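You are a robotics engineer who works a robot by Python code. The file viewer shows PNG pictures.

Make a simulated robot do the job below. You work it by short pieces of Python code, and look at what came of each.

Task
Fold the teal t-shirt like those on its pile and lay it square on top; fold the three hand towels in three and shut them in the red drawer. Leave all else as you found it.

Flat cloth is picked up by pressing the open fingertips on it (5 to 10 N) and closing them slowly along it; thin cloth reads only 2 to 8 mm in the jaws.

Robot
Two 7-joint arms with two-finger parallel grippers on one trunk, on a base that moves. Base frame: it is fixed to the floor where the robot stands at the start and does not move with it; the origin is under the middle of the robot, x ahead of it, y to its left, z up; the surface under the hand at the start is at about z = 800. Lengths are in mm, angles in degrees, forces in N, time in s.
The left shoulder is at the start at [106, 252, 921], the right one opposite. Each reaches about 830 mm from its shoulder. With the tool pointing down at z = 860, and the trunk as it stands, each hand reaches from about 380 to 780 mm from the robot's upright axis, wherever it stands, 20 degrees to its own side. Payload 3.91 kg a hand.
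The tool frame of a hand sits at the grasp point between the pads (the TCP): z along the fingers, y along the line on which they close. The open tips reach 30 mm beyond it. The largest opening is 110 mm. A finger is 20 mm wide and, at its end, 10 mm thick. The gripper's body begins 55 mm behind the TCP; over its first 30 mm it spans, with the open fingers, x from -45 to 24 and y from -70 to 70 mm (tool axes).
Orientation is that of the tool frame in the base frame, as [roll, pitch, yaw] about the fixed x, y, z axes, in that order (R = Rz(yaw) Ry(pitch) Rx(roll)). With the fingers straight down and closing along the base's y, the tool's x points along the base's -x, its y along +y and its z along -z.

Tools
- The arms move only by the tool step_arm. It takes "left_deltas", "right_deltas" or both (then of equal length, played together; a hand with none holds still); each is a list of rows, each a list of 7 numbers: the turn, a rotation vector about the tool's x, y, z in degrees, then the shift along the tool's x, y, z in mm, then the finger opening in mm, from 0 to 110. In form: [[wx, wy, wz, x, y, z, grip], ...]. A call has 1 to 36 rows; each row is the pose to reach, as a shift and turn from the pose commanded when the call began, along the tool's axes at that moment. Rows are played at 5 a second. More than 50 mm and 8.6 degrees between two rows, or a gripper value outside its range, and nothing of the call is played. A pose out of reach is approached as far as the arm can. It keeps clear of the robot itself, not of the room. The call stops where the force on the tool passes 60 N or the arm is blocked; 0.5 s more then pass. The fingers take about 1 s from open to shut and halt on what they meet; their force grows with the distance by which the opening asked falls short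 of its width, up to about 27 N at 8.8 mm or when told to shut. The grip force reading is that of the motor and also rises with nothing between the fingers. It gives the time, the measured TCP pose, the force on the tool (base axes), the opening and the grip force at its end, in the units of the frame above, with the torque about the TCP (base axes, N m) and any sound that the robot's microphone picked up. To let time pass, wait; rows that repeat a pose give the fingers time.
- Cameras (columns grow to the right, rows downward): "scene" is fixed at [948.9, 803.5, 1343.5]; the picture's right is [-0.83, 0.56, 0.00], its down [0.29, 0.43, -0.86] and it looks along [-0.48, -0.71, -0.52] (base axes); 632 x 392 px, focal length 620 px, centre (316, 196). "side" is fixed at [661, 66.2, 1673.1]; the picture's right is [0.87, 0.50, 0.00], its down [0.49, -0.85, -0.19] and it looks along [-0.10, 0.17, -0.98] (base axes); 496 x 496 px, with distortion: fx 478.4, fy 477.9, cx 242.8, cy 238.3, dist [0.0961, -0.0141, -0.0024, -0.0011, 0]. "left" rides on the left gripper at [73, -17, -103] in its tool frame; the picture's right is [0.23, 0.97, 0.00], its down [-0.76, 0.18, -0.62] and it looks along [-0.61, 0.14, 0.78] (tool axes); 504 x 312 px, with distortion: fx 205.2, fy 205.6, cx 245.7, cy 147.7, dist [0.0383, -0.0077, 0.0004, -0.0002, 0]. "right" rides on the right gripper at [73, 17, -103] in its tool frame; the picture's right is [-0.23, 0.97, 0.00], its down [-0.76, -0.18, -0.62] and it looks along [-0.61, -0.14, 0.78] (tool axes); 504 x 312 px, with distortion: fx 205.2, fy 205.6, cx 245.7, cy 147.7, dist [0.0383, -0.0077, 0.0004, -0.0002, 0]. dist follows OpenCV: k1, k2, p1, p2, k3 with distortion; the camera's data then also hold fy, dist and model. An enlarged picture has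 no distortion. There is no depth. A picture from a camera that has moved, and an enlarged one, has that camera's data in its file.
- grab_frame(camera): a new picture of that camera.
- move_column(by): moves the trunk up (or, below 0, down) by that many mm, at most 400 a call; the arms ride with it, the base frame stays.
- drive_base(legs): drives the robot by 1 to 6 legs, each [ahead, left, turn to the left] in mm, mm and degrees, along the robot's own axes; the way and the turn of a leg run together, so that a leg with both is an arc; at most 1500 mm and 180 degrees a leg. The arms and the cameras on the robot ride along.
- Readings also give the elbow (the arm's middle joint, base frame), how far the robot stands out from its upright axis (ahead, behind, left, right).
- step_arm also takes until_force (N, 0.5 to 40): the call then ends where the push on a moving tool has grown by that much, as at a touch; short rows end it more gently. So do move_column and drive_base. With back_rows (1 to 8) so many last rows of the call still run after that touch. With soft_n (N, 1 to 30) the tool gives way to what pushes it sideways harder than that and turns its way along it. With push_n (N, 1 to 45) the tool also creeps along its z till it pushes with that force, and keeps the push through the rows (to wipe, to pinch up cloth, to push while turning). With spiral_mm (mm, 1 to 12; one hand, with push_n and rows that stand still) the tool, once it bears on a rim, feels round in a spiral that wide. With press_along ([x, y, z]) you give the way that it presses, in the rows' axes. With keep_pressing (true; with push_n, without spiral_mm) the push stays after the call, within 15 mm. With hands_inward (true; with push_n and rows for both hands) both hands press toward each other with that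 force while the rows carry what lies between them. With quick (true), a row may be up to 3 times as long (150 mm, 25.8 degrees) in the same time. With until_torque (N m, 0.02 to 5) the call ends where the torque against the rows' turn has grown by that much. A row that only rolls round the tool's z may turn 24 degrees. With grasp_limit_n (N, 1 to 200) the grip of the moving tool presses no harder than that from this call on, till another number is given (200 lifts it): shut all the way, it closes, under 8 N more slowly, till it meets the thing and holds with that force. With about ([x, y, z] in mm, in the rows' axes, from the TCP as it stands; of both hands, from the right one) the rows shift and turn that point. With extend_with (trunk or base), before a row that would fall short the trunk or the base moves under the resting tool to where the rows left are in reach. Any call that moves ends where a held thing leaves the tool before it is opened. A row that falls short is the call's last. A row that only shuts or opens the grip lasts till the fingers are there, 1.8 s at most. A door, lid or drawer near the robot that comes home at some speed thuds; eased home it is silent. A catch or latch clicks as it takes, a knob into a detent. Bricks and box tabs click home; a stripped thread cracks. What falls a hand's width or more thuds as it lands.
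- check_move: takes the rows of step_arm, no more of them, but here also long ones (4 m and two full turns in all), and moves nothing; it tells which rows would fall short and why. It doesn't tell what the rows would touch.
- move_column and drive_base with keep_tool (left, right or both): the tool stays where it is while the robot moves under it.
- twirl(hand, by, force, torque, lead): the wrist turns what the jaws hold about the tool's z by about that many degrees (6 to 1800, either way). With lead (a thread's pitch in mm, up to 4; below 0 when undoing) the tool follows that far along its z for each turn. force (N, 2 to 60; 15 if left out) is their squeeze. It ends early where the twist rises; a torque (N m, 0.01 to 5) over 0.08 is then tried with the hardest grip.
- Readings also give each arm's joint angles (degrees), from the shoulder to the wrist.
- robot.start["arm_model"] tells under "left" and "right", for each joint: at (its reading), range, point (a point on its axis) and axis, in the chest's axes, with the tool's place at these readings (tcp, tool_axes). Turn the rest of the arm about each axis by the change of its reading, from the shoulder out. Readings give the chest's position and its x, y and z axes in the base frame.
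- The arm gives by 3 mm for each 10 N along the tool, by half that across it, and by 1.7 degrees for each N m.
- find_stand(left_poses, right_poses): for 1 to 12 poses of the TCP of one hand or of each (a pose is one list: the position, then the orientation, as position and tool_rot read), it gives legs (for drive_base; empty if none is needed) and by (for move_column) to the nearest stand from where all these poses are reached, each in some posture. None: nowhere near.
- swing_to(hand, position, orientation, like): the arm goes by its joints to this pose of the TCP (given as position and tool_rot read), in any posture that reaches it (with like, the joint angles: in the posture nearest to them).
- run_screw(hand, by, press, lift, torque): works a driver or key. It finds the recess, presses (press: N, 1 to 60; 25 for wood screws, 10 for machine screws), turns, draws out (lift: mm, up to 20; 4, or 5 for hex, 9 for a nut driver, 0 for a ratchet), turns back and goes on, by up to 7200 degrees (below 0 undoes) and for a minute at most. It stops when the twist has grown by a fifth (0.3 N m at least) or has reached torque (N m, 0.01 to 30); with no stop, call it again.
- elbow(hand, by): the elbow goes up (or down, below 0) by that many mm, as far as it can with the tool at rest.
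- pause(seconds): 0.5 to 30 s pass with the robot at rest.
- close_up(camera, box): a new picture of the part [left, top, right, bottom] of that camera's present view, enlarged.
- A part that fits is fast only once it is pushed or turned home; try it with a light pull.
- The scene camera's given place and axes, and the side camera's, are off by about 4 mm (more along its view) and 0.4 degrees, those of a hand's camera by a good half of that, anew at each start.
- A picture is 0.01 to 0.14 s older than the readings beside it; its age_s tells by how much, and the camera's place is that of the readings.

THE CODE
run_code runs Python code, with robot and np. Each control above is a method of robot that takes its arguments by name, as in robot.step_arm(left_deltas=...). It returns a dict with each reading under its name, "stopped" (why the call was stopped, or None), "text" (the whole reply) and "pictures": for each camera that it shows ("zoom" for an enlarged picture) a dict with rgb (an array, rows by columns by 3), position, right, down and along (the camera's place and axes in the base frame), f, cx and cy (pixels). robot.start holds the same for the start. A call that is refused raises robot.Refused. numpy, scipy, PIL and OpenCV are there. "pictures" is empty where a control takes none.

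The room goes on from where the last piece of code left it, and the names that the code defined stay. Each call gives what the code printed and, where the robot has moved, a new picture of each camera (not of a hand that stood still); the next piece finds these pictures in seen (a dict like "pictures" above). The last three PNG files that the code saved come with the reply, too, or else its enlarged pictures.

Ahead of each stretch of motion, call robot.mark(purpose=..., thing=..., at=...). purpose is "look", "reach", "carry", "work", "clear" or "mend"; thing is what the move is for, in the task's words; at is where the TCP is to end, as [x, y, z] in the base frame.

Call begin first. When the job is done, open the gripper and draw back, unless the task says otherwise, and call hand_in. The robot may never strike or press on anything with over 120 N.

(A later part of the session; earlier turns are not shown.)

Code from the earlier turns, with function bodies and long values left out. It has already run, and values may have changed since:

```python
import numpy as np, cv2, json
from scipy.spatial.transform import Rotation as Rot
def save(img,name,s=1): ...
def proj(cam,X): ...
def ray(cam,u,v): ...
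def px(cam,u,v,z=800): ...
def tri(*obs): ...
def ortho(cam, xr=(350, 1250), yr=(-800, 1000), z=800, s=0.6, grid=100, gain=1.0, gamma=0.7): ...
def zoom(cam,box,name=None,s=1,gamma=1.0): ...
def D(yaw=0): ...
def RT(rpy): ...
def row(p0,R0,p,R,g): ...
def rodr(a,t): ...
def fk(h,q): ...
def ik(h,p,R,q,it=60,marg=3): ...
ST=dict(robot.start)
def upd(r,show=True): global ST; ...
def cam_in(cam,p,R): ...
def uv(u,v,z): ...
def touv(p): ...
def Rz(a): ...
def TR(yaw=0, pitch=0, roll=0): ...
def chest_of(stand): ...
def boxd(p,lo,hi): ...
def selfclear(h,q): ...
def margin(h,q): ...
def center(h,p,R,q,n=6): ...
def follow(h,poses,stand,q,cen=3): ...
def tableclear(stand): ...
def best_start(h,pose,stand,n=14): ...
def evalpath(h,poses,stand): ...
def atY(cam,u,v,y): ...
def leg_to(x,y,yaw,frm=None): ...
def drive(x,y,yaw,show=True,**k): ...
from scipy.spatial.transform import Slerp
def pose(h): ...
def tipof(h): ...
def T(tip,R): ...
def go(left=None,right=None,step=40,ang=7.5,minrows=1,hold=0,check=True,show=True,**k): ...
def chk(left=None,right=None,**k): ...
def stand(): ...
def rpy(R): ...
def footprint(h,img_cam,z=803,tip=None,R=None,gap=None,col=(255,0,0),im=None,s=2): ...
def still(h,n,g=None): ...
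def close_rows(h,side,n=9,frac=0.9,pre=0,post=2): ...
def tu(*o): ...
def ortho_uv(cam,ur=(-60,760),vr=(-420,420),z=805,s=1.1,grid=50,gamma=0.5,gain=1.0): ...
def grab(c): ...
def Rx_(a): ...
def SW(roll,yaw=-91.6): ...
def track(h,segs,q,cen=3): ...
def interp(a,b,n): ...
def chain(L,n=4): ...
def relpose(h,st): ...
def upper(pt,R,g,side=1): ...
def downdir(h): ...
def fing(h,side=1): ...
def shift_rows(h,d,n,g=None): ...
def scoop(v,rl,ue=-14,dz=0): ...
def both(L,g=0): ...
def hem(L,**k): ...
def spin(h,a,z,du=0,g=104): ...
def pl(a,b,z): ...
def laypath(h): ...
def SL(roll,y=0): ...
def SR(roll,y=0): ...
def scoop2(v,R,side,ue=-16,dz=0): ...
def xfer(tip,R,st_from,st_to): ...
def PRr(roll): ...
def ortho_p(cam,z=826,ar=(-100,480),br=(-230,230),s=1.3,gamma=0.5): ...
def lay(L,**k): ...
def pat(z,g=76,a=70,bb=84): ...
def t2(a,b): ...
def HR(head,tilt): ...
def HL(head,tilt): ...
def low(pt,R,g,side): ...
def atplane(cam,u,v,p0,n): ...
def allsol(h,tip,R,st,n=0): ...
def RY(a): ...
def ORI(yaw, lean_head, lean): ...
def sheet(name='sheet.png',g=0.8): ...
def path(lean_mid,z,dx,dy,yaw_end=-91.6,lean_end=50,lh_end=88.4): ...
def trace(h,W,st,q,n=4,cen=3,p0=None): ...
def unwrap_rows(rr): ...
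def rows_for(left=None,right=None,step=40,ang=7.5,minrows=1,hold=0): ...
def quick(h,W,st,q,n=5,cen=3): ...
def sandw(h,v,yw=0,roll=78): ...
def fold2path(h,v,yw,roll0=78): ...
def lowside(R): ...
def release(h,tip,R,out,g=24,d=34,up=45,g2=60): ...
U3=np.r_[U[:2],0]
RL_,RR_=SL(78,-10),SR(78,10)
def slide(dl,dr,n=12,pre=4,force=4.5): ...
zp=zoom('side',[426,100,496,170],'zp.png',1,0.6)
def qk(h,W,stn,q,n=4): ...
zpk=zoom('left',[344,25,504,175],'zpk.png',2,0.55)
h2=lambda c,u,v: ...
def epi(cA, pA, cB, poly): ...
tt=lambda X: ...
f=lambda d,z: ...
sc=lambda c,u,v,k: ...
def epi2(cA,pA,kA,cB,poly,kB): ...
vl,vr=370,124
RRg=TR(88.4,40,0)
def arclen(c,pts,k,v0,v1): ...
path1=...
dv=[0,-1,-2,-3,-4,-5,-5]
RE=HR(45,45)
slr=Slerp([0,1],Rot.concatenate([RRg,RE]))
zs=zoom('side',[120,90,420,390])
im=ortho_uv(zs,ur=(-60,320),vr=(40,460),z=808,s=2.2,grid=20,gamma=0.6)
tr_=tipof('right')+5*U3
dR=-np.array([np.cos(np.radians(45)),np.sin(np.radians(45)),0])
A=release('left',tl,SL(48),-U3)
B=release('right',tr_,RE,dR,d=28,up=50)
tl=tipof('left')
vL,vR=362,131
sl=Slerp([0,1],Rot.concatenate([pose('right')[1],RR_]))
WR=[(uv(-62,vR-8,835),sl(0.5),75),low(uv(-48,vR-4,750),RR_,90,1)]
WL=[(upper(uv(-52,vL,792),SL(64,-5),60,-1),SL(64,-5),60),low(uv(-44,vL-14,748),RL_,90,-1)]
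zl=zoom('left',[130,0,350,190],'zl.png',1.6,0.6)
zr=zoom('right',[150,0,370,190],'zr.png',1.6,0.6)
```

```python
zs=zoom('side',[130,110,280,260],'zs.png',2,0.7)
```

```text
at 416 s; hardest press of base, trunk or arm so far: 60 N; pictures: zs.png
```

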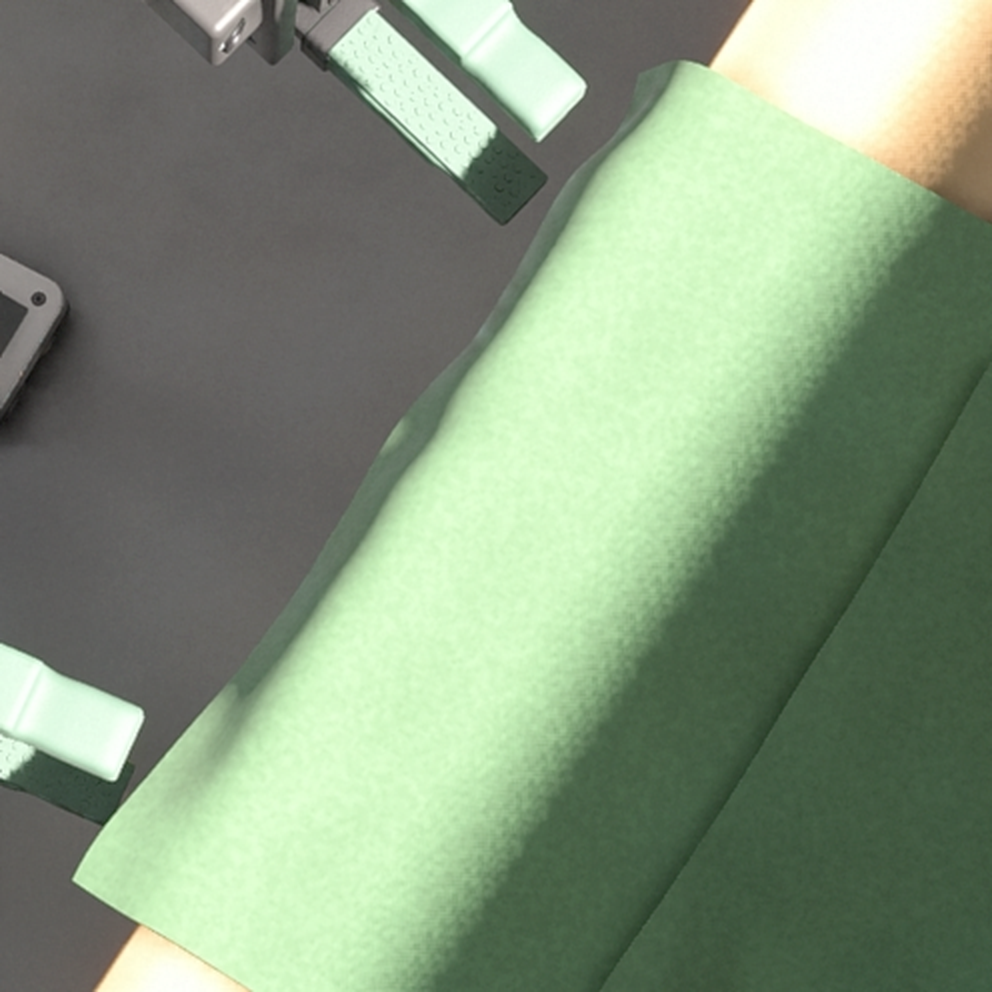

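```python
El=[(408,112),(400,160),(392,210),(386,260),(376,330),(362,400),(356,455)]
for q in [(638,76),(628,115),(590,160),(560,195),(520,262),(480,335)]:
    X,e=epi2(zs,q,2,zl,El,1.6);print(np.round(touv(X)),round(X[2]),e)
print('corner',[(np.round(touv(X),1),round(X[2]),e) for X,e in [tri(sc(zs,638,76,2),sc(zl,408,116,1.6))]])
print('table top edge',[(np.round(touv(X),1),round(X[2]),e) for X,e in [epi2(zs,(735,25),2,zl,[(503,108),(533,0),(560,-100)],1.6)]])
Xe=px(zs,735/2,25/2,800);print(touv(Xe))
for q in [(413,105),(425,5)]: X=atplane(zl,q[0]/1.6,q[1]/1.6,uv(-8,0,800),U3);print('table bottom',np.round(touv(X)),round(X[2]))
for q in [(503,105),(533,5)]: X=atplane(zl,q[0]/1.6,q[1]/1.6,uv(-8,0,800),U3);print('table top',np.round(touv(X)),round(X[2]))
for u0 in (-8,0,10,20):
    print(u0,[(np.round(touv(X)),round(X[2])) for X in [atplane(zl,q[0]/1.6,q[1]/1.6,uv(u0,0,800),U3) for q in [(365,275),(50,175)]]])
X=px(zs,524/2,200/2,fing('left',-1)[2]);print('finger by side cam',touv(X),touv(fing('left',-1)))
X=px(zs,120/2,795/2,fing('right',1)[2]);print('finger by side cam',touv(X),touv(fing('right',1)))
X,e=tri(sc(zs,74,880,2),sc(zr,298,180,1.6));print('right corner',touv(X),X[2],e)
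```

```text
[-29. 391.] 779 0.0
[-25. 379.] 778 0.1
[-27. 360.] 779 0.1
[-28. 346.] 780 0.0
[-27. 322.] 780 0.2
[-25. 296.] 780 0.1
corner [(array([-28.6, 391.5]), 779, [0.8, 0.8])]
table top edge [(array([ -7.9, 412.5]), 798, 0.0)]
[ -7.3 411.5]
table bottom [ -8. 386.] 776
table bottom [ -8. 408.] 775
table top [ -8. 392.] 798
table top [ -8. 414.] 798
-8 [(array([ -8., 331.]), 770), (array([ -8., 331.]), 660)]
0 [(array([ -0., 325.]), 768), (array([ -0., 325.]), 651)]
10 [(array([ 10., 317.]), 766), (array([ 10., 317.]), 641)]
20 [(array([ 20., 309.]), 763), (array([ 20., 309.]), 631)]
finger by side cam [-46.  349.4] [-41.7 348.2]
finger by side cam [-47.3 127.2] [-45.8 127.2]
right corner [-29.3  95.1] 800.2 [1.3, 1.3]
at 416 s; hardest press of base, trunk or arm so far: 60 N; pictures: none, as the robot has not moved
```

```python
LP=[(-14,757,88),(-11,768,72),(-12,777,56),(-14,786,42),(-15,795,25)]
RP=[(-16,760,88),(-12,772,70),(-11.5,781,54),(-11.5,790,38),(-11.5,798,24)]
WL=[low(uv(u,vL,z),RL_,g,-1) for u,z,g in LP];WR=[low(uv(u,vR,z),RR_,g,1) for u,z,g in RP]
robot.mark(purpose='reach',thing='green hand towel (free end)',at=[float(x) for x in T(WL[-1][0],RL_)])
r=go(left=WL,right=WR,step=9,show=False);print(ST['left_wrist_force'],ST['right_wrist_force'])
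zs=zoom('side',[110,90,290,270])
im=ortho_uv(zs,ur=(-80,60),vr=(60,430),z=802,s=2.6,grid=20,gamma=1.2);save(im,'o.png')
zl=zoom('left',[150,40,350,190],'zl.png',1.1,0.7)
zr=zoom('right',[150,40,350,190],'zr.png',1.1,0.7)
print(touv(fing('left',-1)),touv(fing('right',1)))
```

```text
[0.5, 0.2, -0.6] [-0.3, 0.2, -0.6]
[-15.1 362. ] [-11.4 131.1]
at 418 s; hardest press of base, trunk or arm so far: 60 N; pictures: scene, right, left, side, o.png, zl.png, zr.png
```

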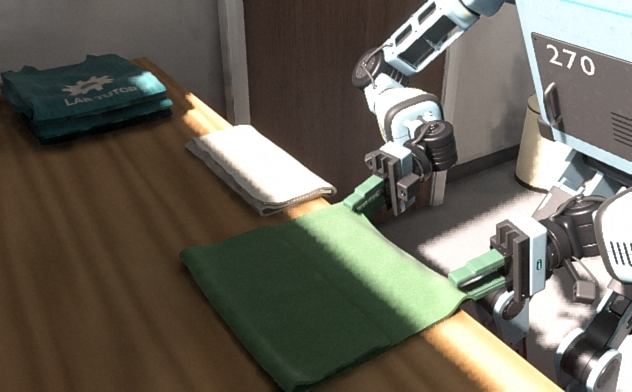

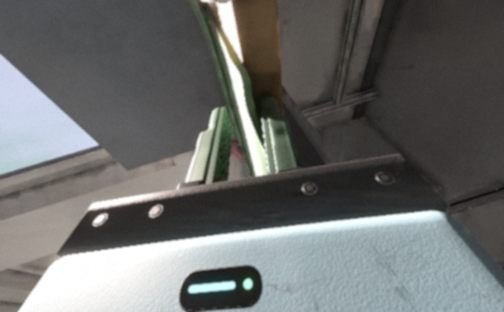

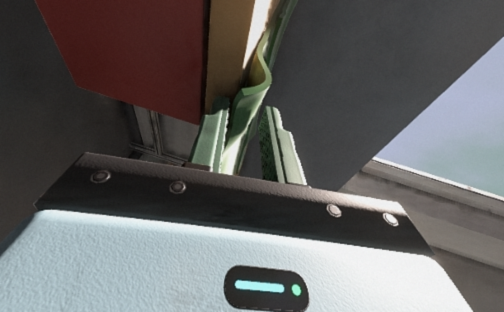

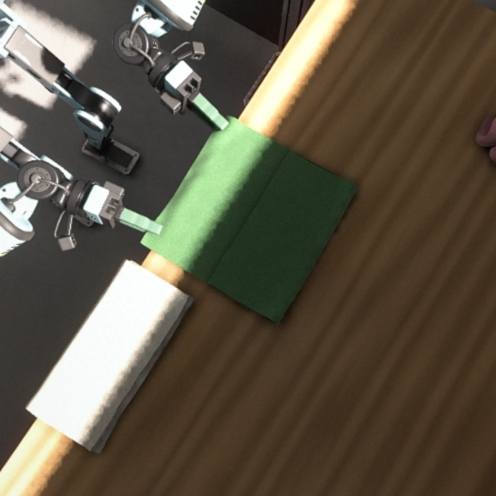

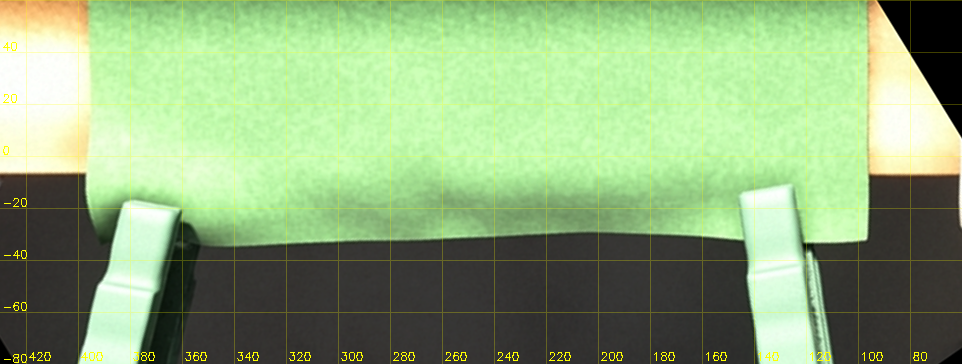

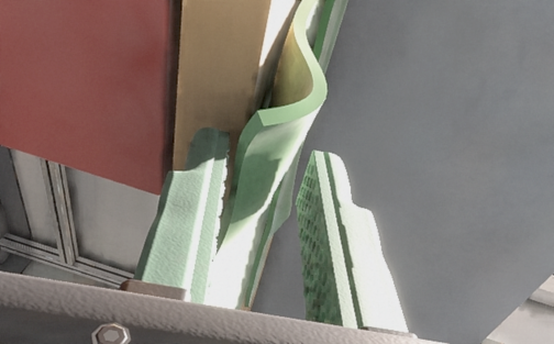

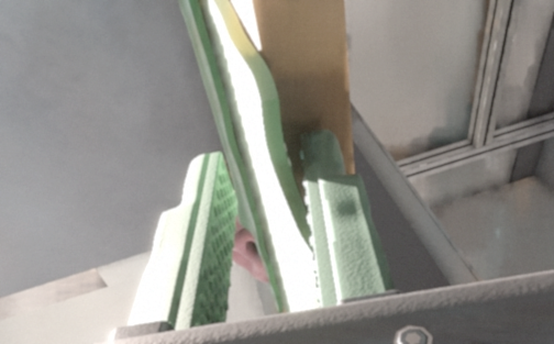

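```python
WL=[(upper(uv(-19,vL,801),RL_,8,-1),RL_,0)];WR=[(upper(uv(-10,vR,804),RR_,8,1),RR_,0)]
r=go(left=WL,right=WR,minrows=4,hold=3,show=False)
print(ST['left_finger_gap'],ST['right_finger_gap'],ST['left_grip_force'],ST['right_grip_force'])
assert ST['left_finger_gap']>2 and ST['right_finger_gap']>2
ros=[64,42,20,3]
WL=[(uv(u,vL+1,z),RY(ros[i]-78)*RL_,0) for i,(u,z) in enumerate([(-5,834),(29,873),(67,903),(103,919)])]
WR=[(uv(u,vR+1,z),RY(ros[i]-78)*RR_,0) for i,(u,z) in enumerate([(3,836),(36,874),(73,903),(109,920)])]
robot.mark(purpose='work',thing='green hand towel (second fold)',at=[float(x) for x in T(WL[-1][0],WL[-1][1])])
r=go(left=WL,right=WR,step=20,show=False)
r=drive(188,262,-1.6,keep_tool='both')
zl=zoom('left',[170,40,320,180],'zl.png',1.1,0.7)
```

```text
3.0 3.0 27.2 27.1
t 428.0 stopped: None
  left [554.2, 380.8, 948.9] [176.8, 9.7, 85.8] F [0.5, -0.2, -0.7] gap 3.0 gf 26.8 q [138, 43, -107, 134, 96, -68, -3] elb [516.9, 715.2, 1194.9]
  right [552.7, 137.9, 950.0] [-176.8, 9.8, -89.1] F [-0.3, 0.7, -0.2] gap 2.8 gf 27.2 q [84, 31, -48, 133, 79, -115, -5] elb [501.0, -147.0, 964.0]
  base [183.4, 266.8, -1.4] chest [236.4, 263.9, 1124.0] bow 28.6 travel [-379.0, 136.0]
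at 428 s; hardest press of base, trunk or arm so far: 60 N; pictures: scene, right, left, side, zl.png
```

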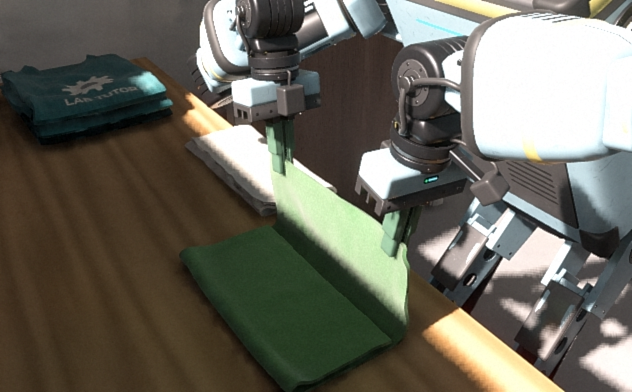

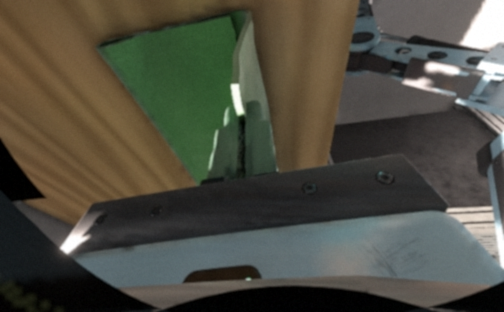

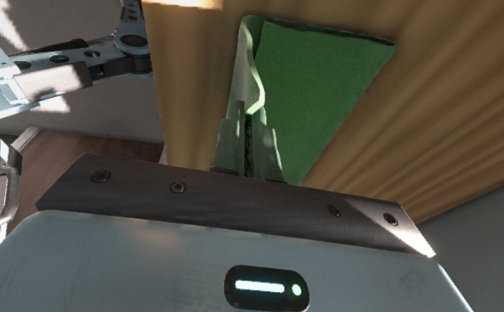

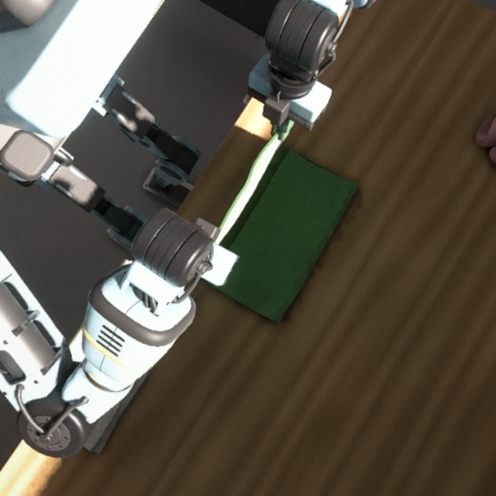

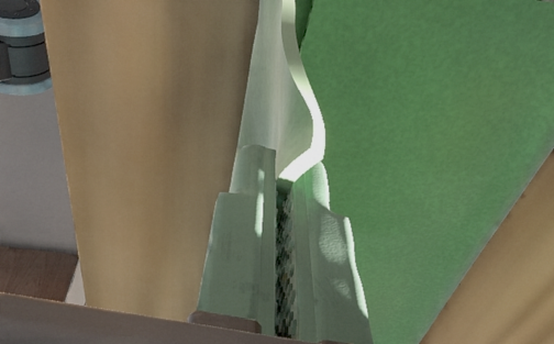

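```python
print(r['text'][:1500])
p,R=pose('left');n=R.apply([0,1,0])
for q in [(285,180),(318,155)]: X=atplane(zl,q[0]/1.1,q[1]/1.1,p,n);print('L',X,tt(X))
zs=zoom('side',[200,100,320,250],'zs.png',1.6,0.8)
zc=zoom('scene',[250,130,430,290],'zc.png',1.4,0.8)
```

```text
time_s: 428.0
left_position: [554.2, 380.8, 948.9]
left_tool_rot: [176.8, 9.7, 85.8]
left_wrist_force: [0.5, -0.2, -0.7]
left_moment: [-0.04, 0.02, -0.01]
left_finger_gap: 3.0
left_grip_force: 26.8
left_joint angles: [138.4, 43.0, -106.6, 134.5, 95.7, -68.2, -3.2]
left_elbow: [516.9, 715.2, 1194.9]
right_position: [552.7, 137.9, 950.0]
right_tool_rot: [-176.8, 9.8, -89.1]
right_wrist_force: [-0.3, 0.7, -0.2]
right_moment: [-0.03, -0.08, -0.01]
right_finger_gap: 2.8
right_grip_force: 27.2
right_joint angles: [84.5, 30.9, -48.2, 133.0, 78.6, -115.0, -5.0]
right_elbow: [501.0, -147.0, 964.0]
trunk travel left (down, up): [-379.0, 136.0]
robot x, y, heading: [183.4, 266.8, -1.4]
stands out: [420.0, 300.0, 530.0, 480.0]
chest position: [236.4, 263.9, 1124.0]
chest axes: [[0.8773, -0.023, -0.4795], [0.0262, 0.9997, 0.0], [0.4793, -0.0126, 0.8776]]
hardest press of base, trunk or arm so far: 60 N
stops so far: 2
L [556. 393. 939.] [13.8  0.5  7.7]
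L [556. 421. 966.] [ 36.8   0.2 -23.7]
at 428 s; hardest press of base, trunk or arm so far: 60 N; pictures: zs.png, zc.png
```

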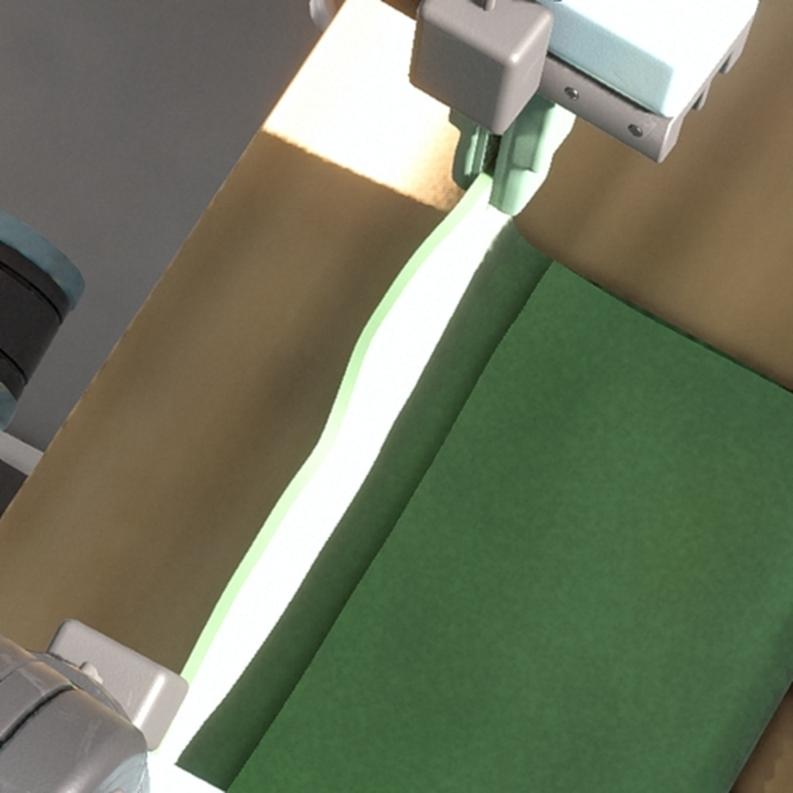

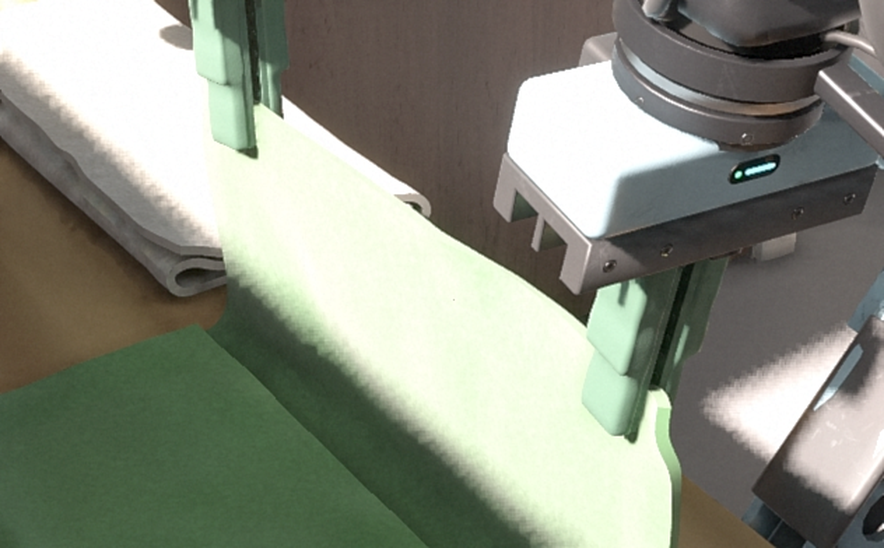

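```python
ros=[-12,-28,-40,-44]
WL=[(uv(u,vL+4,z),RY(ros[i]-78)*RL_,0) for i,(u,z) in enumerate([(144,904),(182,873),(216,845),(236,830)])]
WR=[(uv(u,vR+4,z),RY(ros[i]-78)*RR_,0) for i,(u,z) in enumerate([(148,905),(184,874),(216,847),(234,833)])]
A=release('left',WL[-1][0],WL[-1][1],U3,d=26,up=35,g2=40);B=release('right',WR[-1][0],WR[-1][1],U3,d=26,up=35,g2=40)
chk(left=WL+A[1:],right=WR+B[1:],step=20)
trace('right',WR,stand(),ST['right_joint angles'],n=2)
```

```text
13 every row is in reach
   0 [95, 38, -61, 132, 83, -102, -4] clr 103 elb [ 499. -178. 1022.]
   2 [108, 37, -77, 111, 99, -93, -16] clr 176 elb [ 517. -171. 1071.]
   4 [111, 30, -88, 88, 112, -94, -31] clr 186 elb [ 539. -134. 1077.]
   6 [113, 19, -99, 63, 125, -100, -46] clr 180 elb [ 561.  -77. 1079.]
   8 [113, 12, -109, 47, 133, -103, -55] clr 179 elb [ 570.  -34. 1078.]
  err 0 marg 12 clear 103
at 428 s; hardest press of base, trunk or arm so far: 60 N; pictures: scene, side
```

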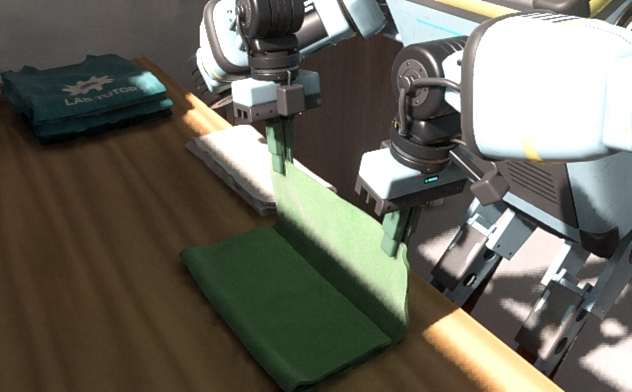

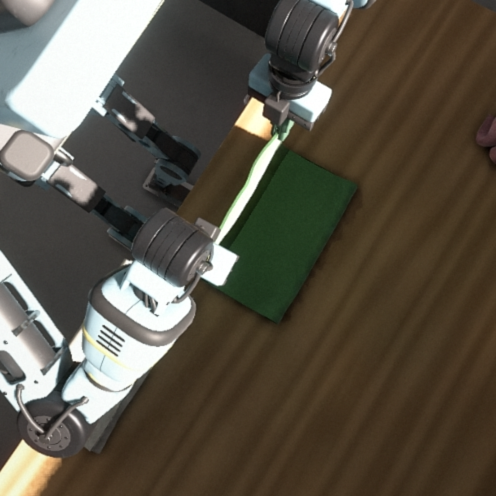

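```python
robot.mark(purpose='work',thing='green hand towel (second fold)',at=[float(x) for x in T(WL[-1][0],WL[-1][1])])
r=go(left=WL,right=WR,step=17)
zs=zoom('side',[180,120,400,340])
im=ortho_uv(zs,ur=(40,320),vr=(60,440),z=815,s=2.4,grid=20,gamma=0.5);save(im,'o.png')
```

```text
t 431.1 stopped: None
  left [711.9, 379.5, 851.5] [-135.8, 8.6, 93.6] F [0.1, -0.1, -0.6] gap 3.0 gf 26.6 q [113, 14, -107, 50, 131, -103, -54] elb [590.1, 561.1, 1074.0]
  right [703.4, 138.7, 853.4] [135.7, 8.4, -96.9] F [-0.3, 0.4, -0.4] gap 2.8 gf 27.2 q [105, 14, -86, 50, 115, -110, -48] elb [568.0, -47.0, 1036.8]
  base [183.5, 266.8, -1.4] chest [236.9, 263.9, 1123.7] bow 28.7 travel [-379.0, 136.0]
at 431 s; hardest press of base, trunk or arm so far: 60 N; pictures: scene, right, left, side, o.png
```

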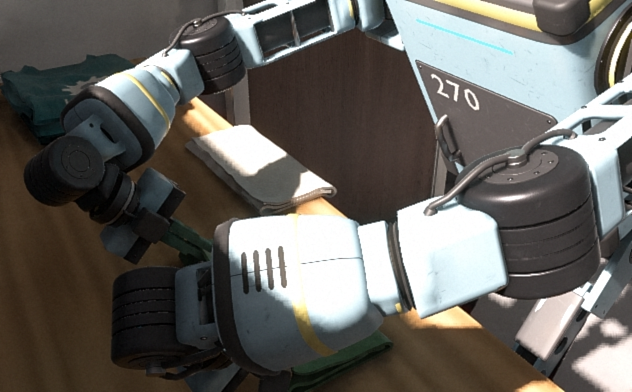

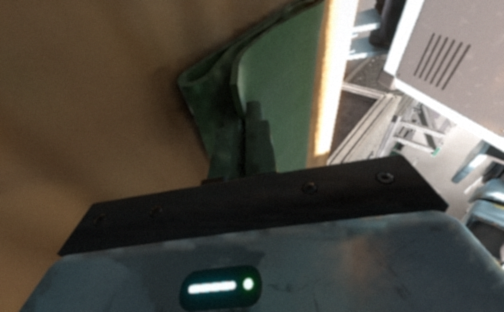

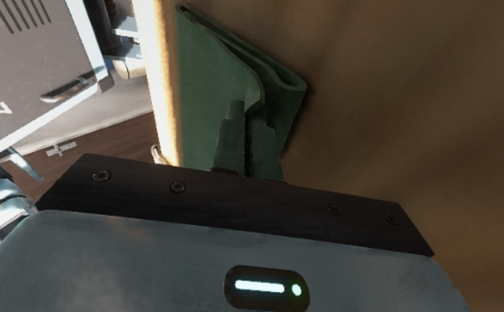

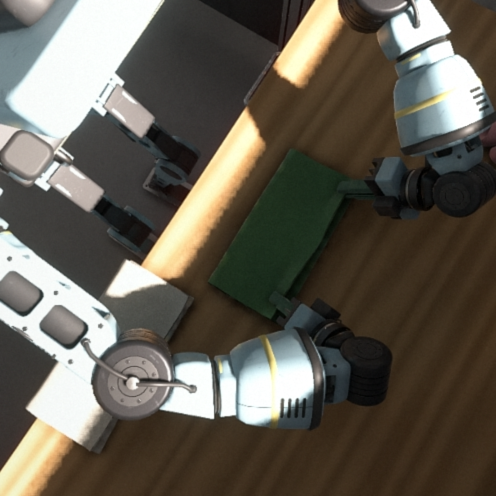

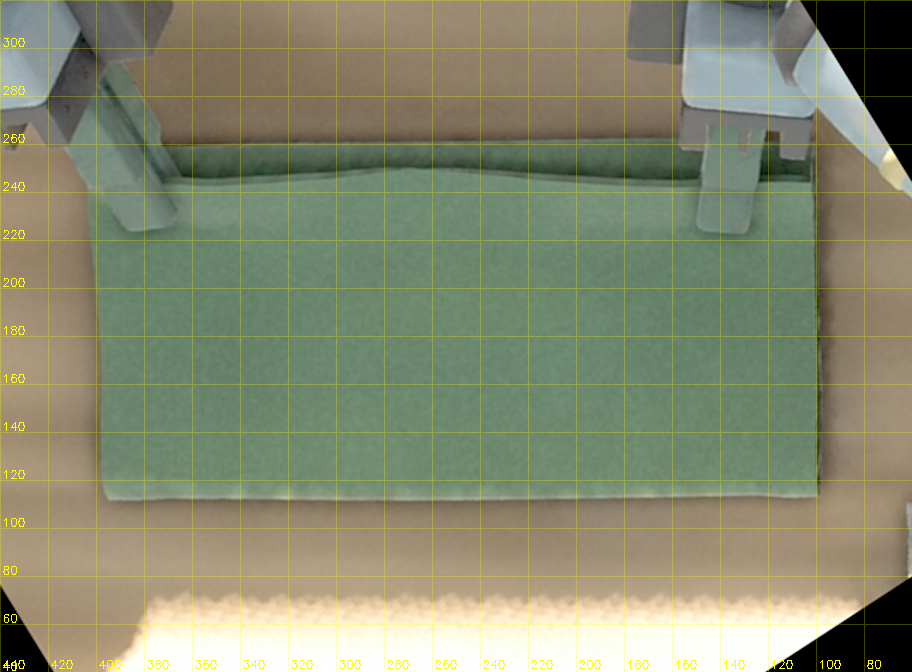

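```python
for nm,q,z in [('far corner',(975,67),803),('near corner',(455,318),803),('side corner',(521,517),815),('blob',(640,588),810),('far lobe',(900,325),815),('top',(700,250),850)]:
    print(nm,px(zpk,q[0]/2,q[1]/2,z))
print(tri(sc(zpk,455,318,2),(zp,437,107)))
im=ortho(zpk,xr=(780,1180),yr=(440,900),z=810,s=2.0,grid=50,gamma=0.6);save(im,'o.png')
```

```text
far corner [1013.2  800.1  803. ]
near corner [866.7 653.5 803. ]
side corner [966.6 553.5 815. ]
blob [1079.2  515.   810. ]
far lobe [1071.7  697.7  815. ]
top [913.5 718.  850. ]
(array([861.3, 654.3, 806.9]), [2.2, 2.2])
at 431 s; hardest press of base, trunk or arm so far: 60 N; pictures: o.png
```

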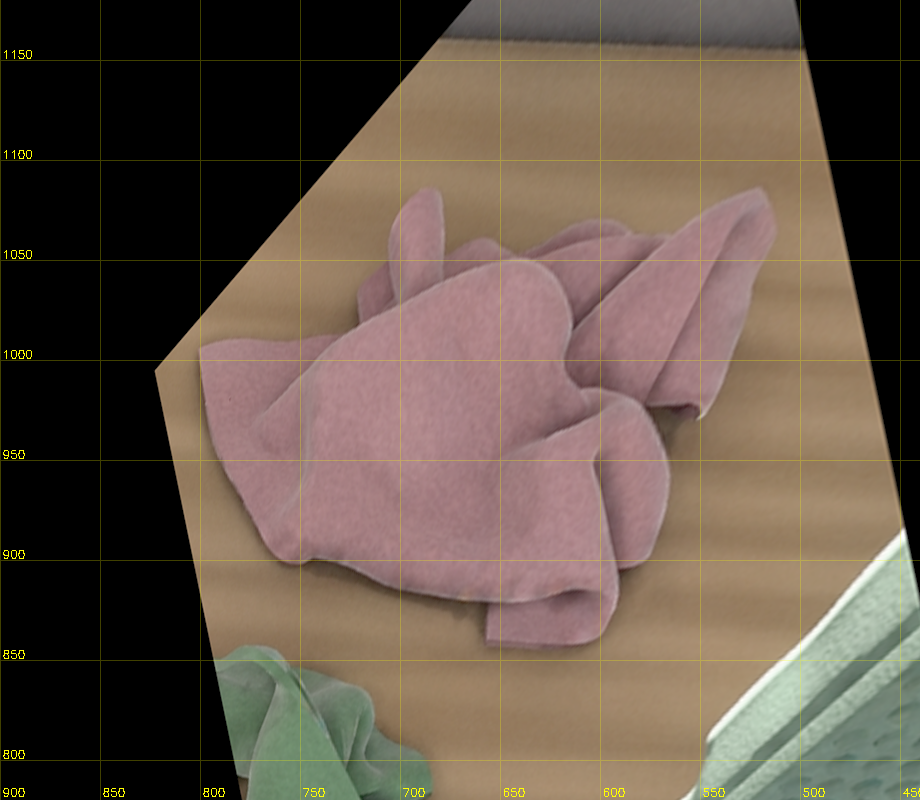

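```python
tl=tipof('left')+2*U3;tr_=tipof('right')+2*U3
R1,R2=WL[-1][1],WR[-1][1]
A=release('left',tl,R1,U3,d=25,up=35,g2=50);B=release('right',tr_,R2,U3,d=25,up=35,g2=50)
robot.mark(purpose='clear',thing='green hand towel',at=[float(x) for x in T(A[-1][0],A[-1][1])])
go(left=A[:2],right=B[:2],minrows=4,show=False)
vcG=250
robot.mark(purpose='work',thing='green hand towel (press flat, slide to the edge)',at=[float(x) for x in T(uv(56,vcG+85,812),SL(0))])
r=go(left=A[2:]+[(uv(238,vcG+100,872),SL(-18),56),(uv(209,vcG+85,848),SL(0),56),(uv(208,vcG+85,818),SL(0),56)],right=B[2:]+[(uv(238,vcG-100,874),SR(-18),56),(uv(209,vcG-85,851),SR(0),56),(uv(208,vcG-85,821),SR(0),56)],step=22,show=False)
chk(left=[(uv(56,vcG+85,810),SL(0),56)],right=[(uv(56,vcG-85,812),SR(0),56)])
zc=zoom('scene',[150,200,450,392],'zc.png',1.3,0.6)
```

```text
4 every row is in reach
at 435 s; hardest press of base, trunk or arm so far: 60 N; pictures: scene, right, left, side, zc.png
```

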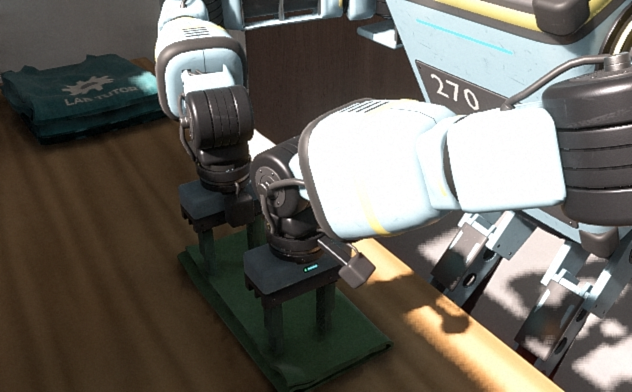

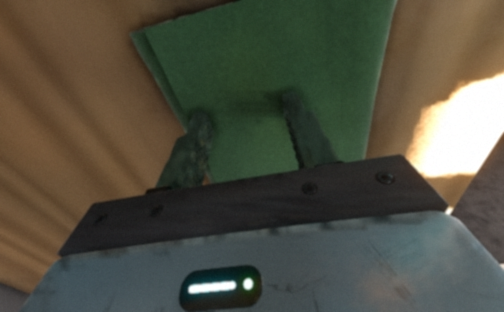

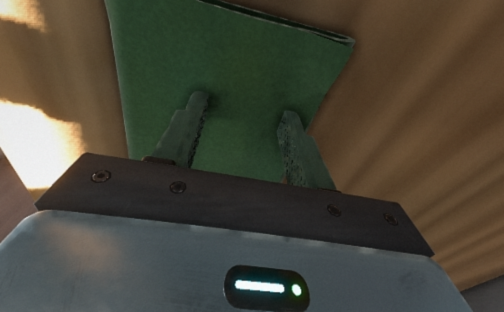

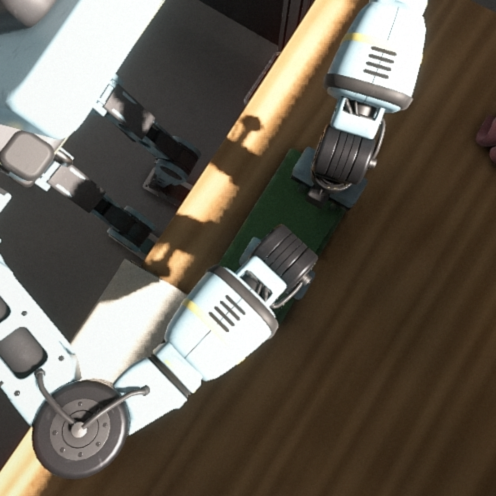

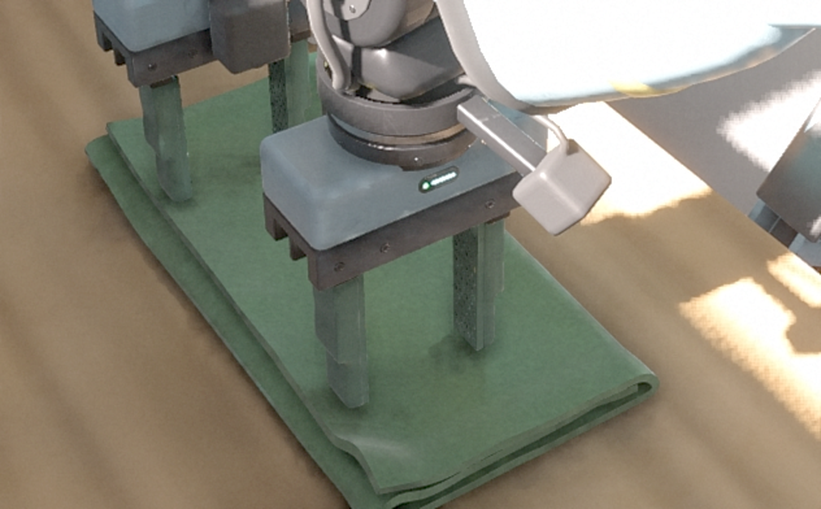

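```python
r=slide(-152*U3,-153*U3)
stn=(255,400,-1.6);b=stand()
tl,Rl=xfer([845,645,885],TR(-1.6,0,0),stn,b);tr_,Rr=xfer([690,230,1010],SR(5),stn,b)
t0l,t0r=tipof('left'),tipof('right')
WL=[(t0l+[4,0,35],SL(0),56),(t0l+[130,70,100],TR(-55),52),(tl,Rl,48)]
WR=[(t0r+[4,0,35],SR(0),56),(t0r+[60,-35,130],SR(0),56),(tr_,Rr,56)]
print(quick('left',WL,b,ST['left_joint angles']),quick('right',WR,b,ST['right_joint angles']))
robot.mark(purpose='reach',thing='pink hand towel (near corner)',at=[845,645,915])
r=go(left=WL,right=WR,show=False)
r=drive(*stn)
zl=zoom('left',[120,0,400,175],'zl.png',2,0.55)
```

```text
t 439.0 stopped: None
  left [511.6, 348.5, 838.9] [179.8, 0.1, 88.6] F [2.5, 0.2, 5.1] gap 54.3 gf 0.1 q [128, 25, -118, 133, 80, -67, 18] elb [574.9, 624.1, 1154.1]
  right [506.2, 179.1, 842.4] [-179.8, 0.2, -91.7] F [2.0, 1.4, 4.7] gap 54.5 gf 0.0 q [112, 28, -101, 132, 76, -83, 16] elb [551.1, -124.0, 1074.9]
  base [183.5, 266.8, -1.4] chest [236.8, 264.0, 1123.9] bow 28.7 travel [-379.0, 136.0]
(0, 12, 109, [121, 41, -96, 83, 92, -86, 42]) (0, 13, 101, [137, 41, -91, 117, 103, -92, -14])
t 444.4 stopped: None
  left [845.1, 647.0, 911.9] [179.9, -0.5, 178.5] F [0.3, -0.1, -0.6] gap 48.5 gf 0.1 q [135, 39, -118, 85, 105, -75, 42] elb [609.1, 829.0, 1178.0]
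  right [687.4, 232.5, 1037.9] [-175.5, -0.4, -91.7] F [0.0, 0.2, -0.3] gap 55.0 gf 0.1 q [131, 40, -84, 118, 101, -98, -12] elb [577.9, -55.0, 1176.0]
  base [258.3, 400.9, -1.7] chest [308.7, 398.7, 1124.3] bow 28.6 travel [-379.0, 135.0]
at 444 s; hardest press of base, trunk or arm so far: 60 N; pictures: scene, right, left, side, zl.png
```

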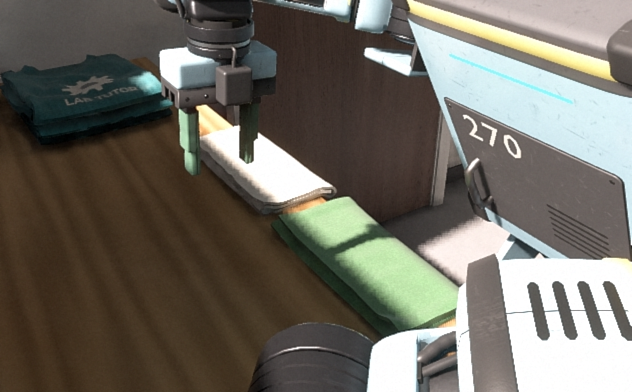

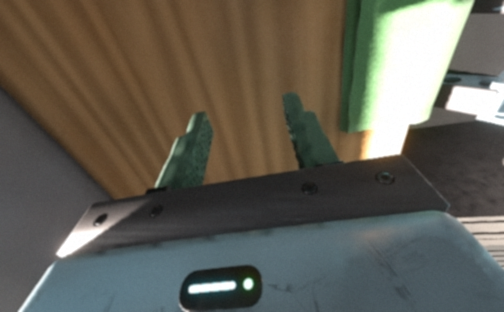

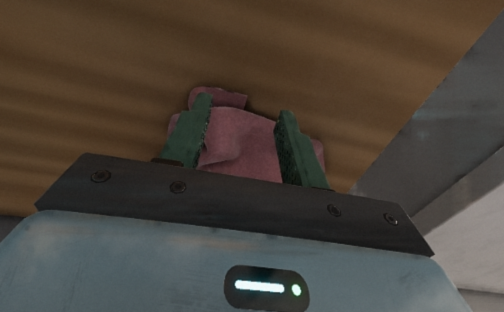

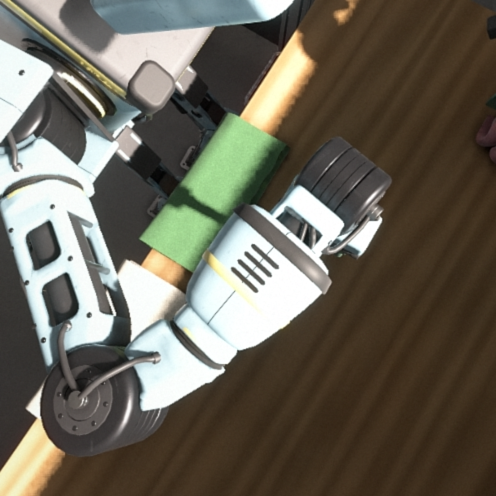

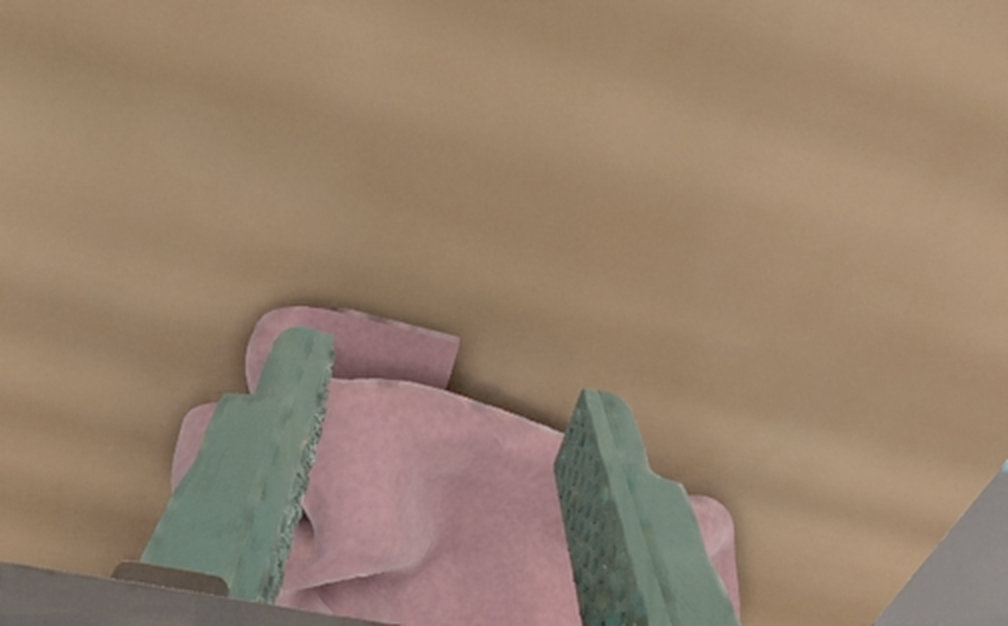

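```python
zl=zoom('left',[180,70,290,140],'zl.png',2,0.5)
zp2=zoom('side',[446,100,496,170],'zp2.png',1.5,0.5)
```

```text
at 444 s; hardest press of base, trunk or arm so far: 60 N; pictures: zl.png, zp2.png
```

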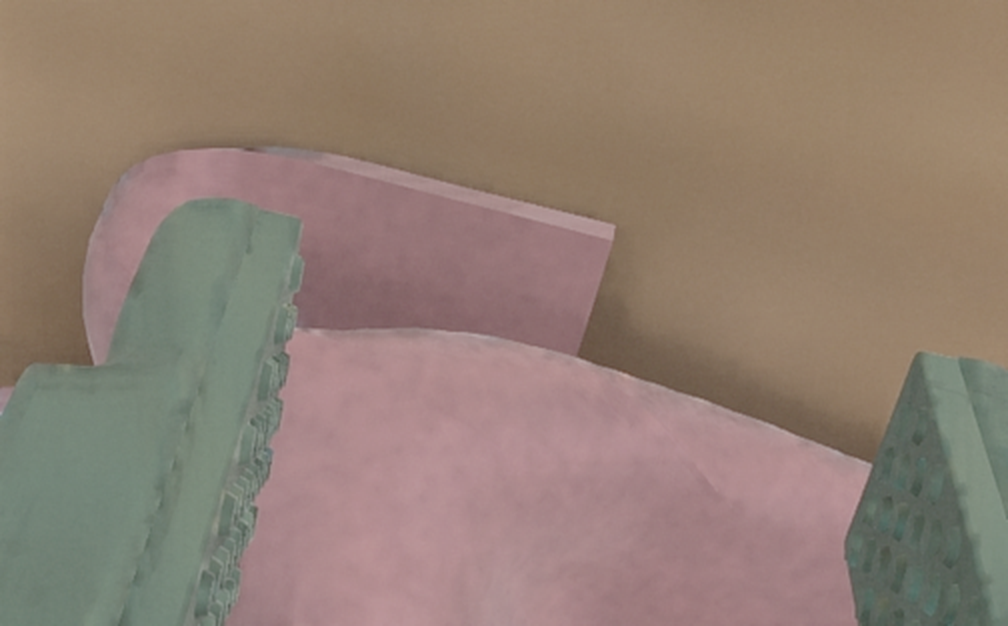

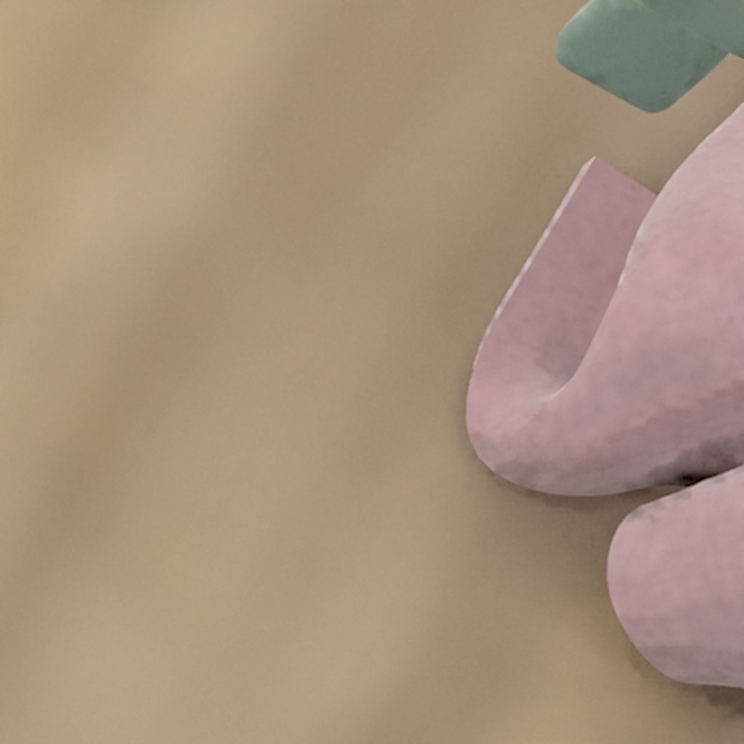

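```python
print('corner',px(zl,612/2,238/2,804),px(zp2,597/1.5,158/1.5,804),tri(sc(zl,612,238,2),sc(zp2,597,158,1.5)))
print('E2',[px(zl,a/2,b_/2,804) for a,b_ in [(450,200),(320,165)]],'E1',px(zl,578/2,355/2,804))
for z in (810,820,830,840,850):
    def at(c,poly,k,y):
        P=np.array([px(c,a/k,b_/k,z) for a,b_ in poly]);o=np.argsort(P[:,1]);return round(float(np.interp(y,P[o,1],P[o,0])),1)
    print(z,[(y,at(zl,[(300,328),(420,329),(520,342),(580,357),(700,396),(870,463)],2,y),at(zp2,[(555,397),(590,345),(620,275),(640,222),(680,168),(744,100)],1.5,y),at(zpk,[(440,425),(460,380),(478,340),(510,297),(555,245),(630,183)],2,y)) for y in (625,645,665)])
```

```text
corner [866.1 653.7 804. ] [860.5 654.7 804. ] (array([861.4, 652.3, 809.4]), [2.2, 2.2])
E2 [array([865.2, 633.5, 804. ]), array([863.9, 617.7, 804. ])] E1 [882.5 652.7 804. ]
810 [(625, 881.2, 872.4, 884.1), (645, 879.0, 871.0, 880.1), (665, 881.4, 875.0, 880.6)]
820 [(625, 876.0, 869.5, 876.8), (645, 874.0, 869.6, 872.7), (665, 876.5, 874.3, 872.3)]
830 [(625, 870.8, 866.5, 869.5), (645, 868.9, 868.4, 865.3), (665, 871.5, 872.2, 864.0)]
840 [(625, 865.6, 863.9, 862.2), (645, 863.8, 867.7, 858.1), (665, 866.5, 869.7, 855.8)]
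850 [(625, 860.5, 862.3, 854.8), (645, 858.7, 867.0, 850.7), (665, 861.6, 867.2, 847.5)]
at 444 s; hardest press of base, trunk or arm so far: 60 N; pictures: none, as the robot has not moved
```

```python
L=seen['left']
zl3=zoom('left',[300,0,504,260],'zl3.png',2,0.55)
print('table left edge',[px(L,*q,800) for q in [(500,20),(430,100),(355,187)]])
for q in [(504,60),(420,130),(375,195),(504,120),(410,205)]:
    d=ray(L,*q);o=np.array(L['position']);print(q,np.round(d,2),[np.round(o+d*(y-o[1])/d[1]).tolist() for y in (900,1000,1100)])
```

```text
table left edge [array([755.3, 857.1, 800. ]), array([832.3, 854.1, 800. ]), array([980.9, 849.2, 800. ])]
(504, 60) [ 0.03  0.77 -0.64] [[783.0, 900.0, 794.0], [786.0, 1000.0, 711.0], [790.0, 1100.0, 628.0]]
(420, 130) [ 0.28  0.71 -0.64] [[880.0, 900.0, 774.0], [920.0, 1000.0, 684.0], [960.0, 1100.0, 594.0]]
(375, 195) [ 0.54  0.64 -0.54] [[1000.0, 900.0, 792.0], [1085.0, 1000.0, 708.0], [1170.0, 1100.0, 624.0]]
(504, 120) [ 0.16  0.82 -0.55] [[827.0, 900.0, 837.0], [847.0, 1000.0, 771.0], [867.0, 1100.0, 704.0]]
(410, 205) [ 0.5   0.72 -0.47] [[961.0, 900.0, 840.0], [1031.0, 1000.0, 774.0], [1101.0, 1100.0, 708.0]]
at 444 s; hardest press of base, trunk or arm so far: 60 N; pictures: zl3.png
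```

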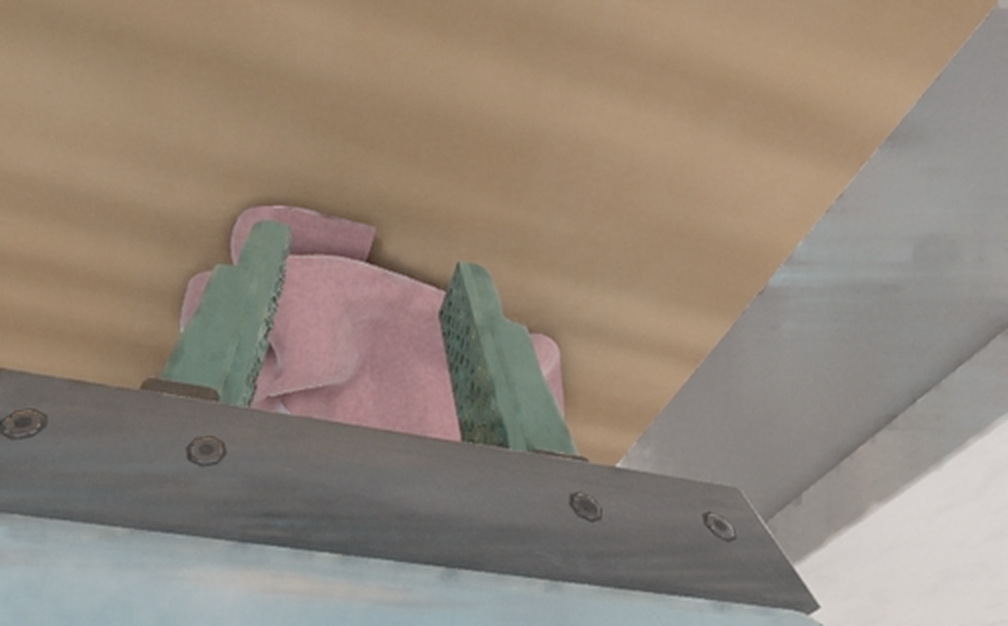

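```python
stn=(332,500,-1.6);b=stand()
Rp=TR(-45,0,0)
tl,Rl=xfer([992,780,895],Rp,stn,b)
print(quick('left',[(tl,Rl,52)],b,ST['left_joint angles']))
robot.mark(purpose='reach',thing='pink hand towel (far corner)',at=[992,780,925])
r=go(left=[(tl,Rl,52)],show=False)
r=drive(*stn)
zl=zoom('left',[150,20,350,170],'zl.png',2,0.5)
```

```text
(0, 28, 180, [122, 32, -98, 58, 96, -87, -18])
t 447.9 stopped: None
  left [992.4, 782.2, 924.4] [-179.9, -0.1, 135.2] F [0.8, 0.5, -1.1] gap 51.5 gf 0.1 q [129, 32, -112, 60, 106, -81, -18] elb [707.0, 893.2, 1155.9]
  right [762.3, 334.8, 1037.9] [-175.5, -0.4, -91.6] F [-0.1, 0.5, -0.2] gap 55.0 gf 0.0 q [131, 40, -84, 118, 101, -98, -12] elb [652.9, 46.9, 1175.0]
  base [330.1, 502.8, -1.8] chest [383.5, 500.2, 1123.3] bow 28.8 travel [-378.0, 136.0]
at 448 s; hardest press of base, trunk or arm so far: 60 N; pictures: scene, right, left, side, zl.png
```

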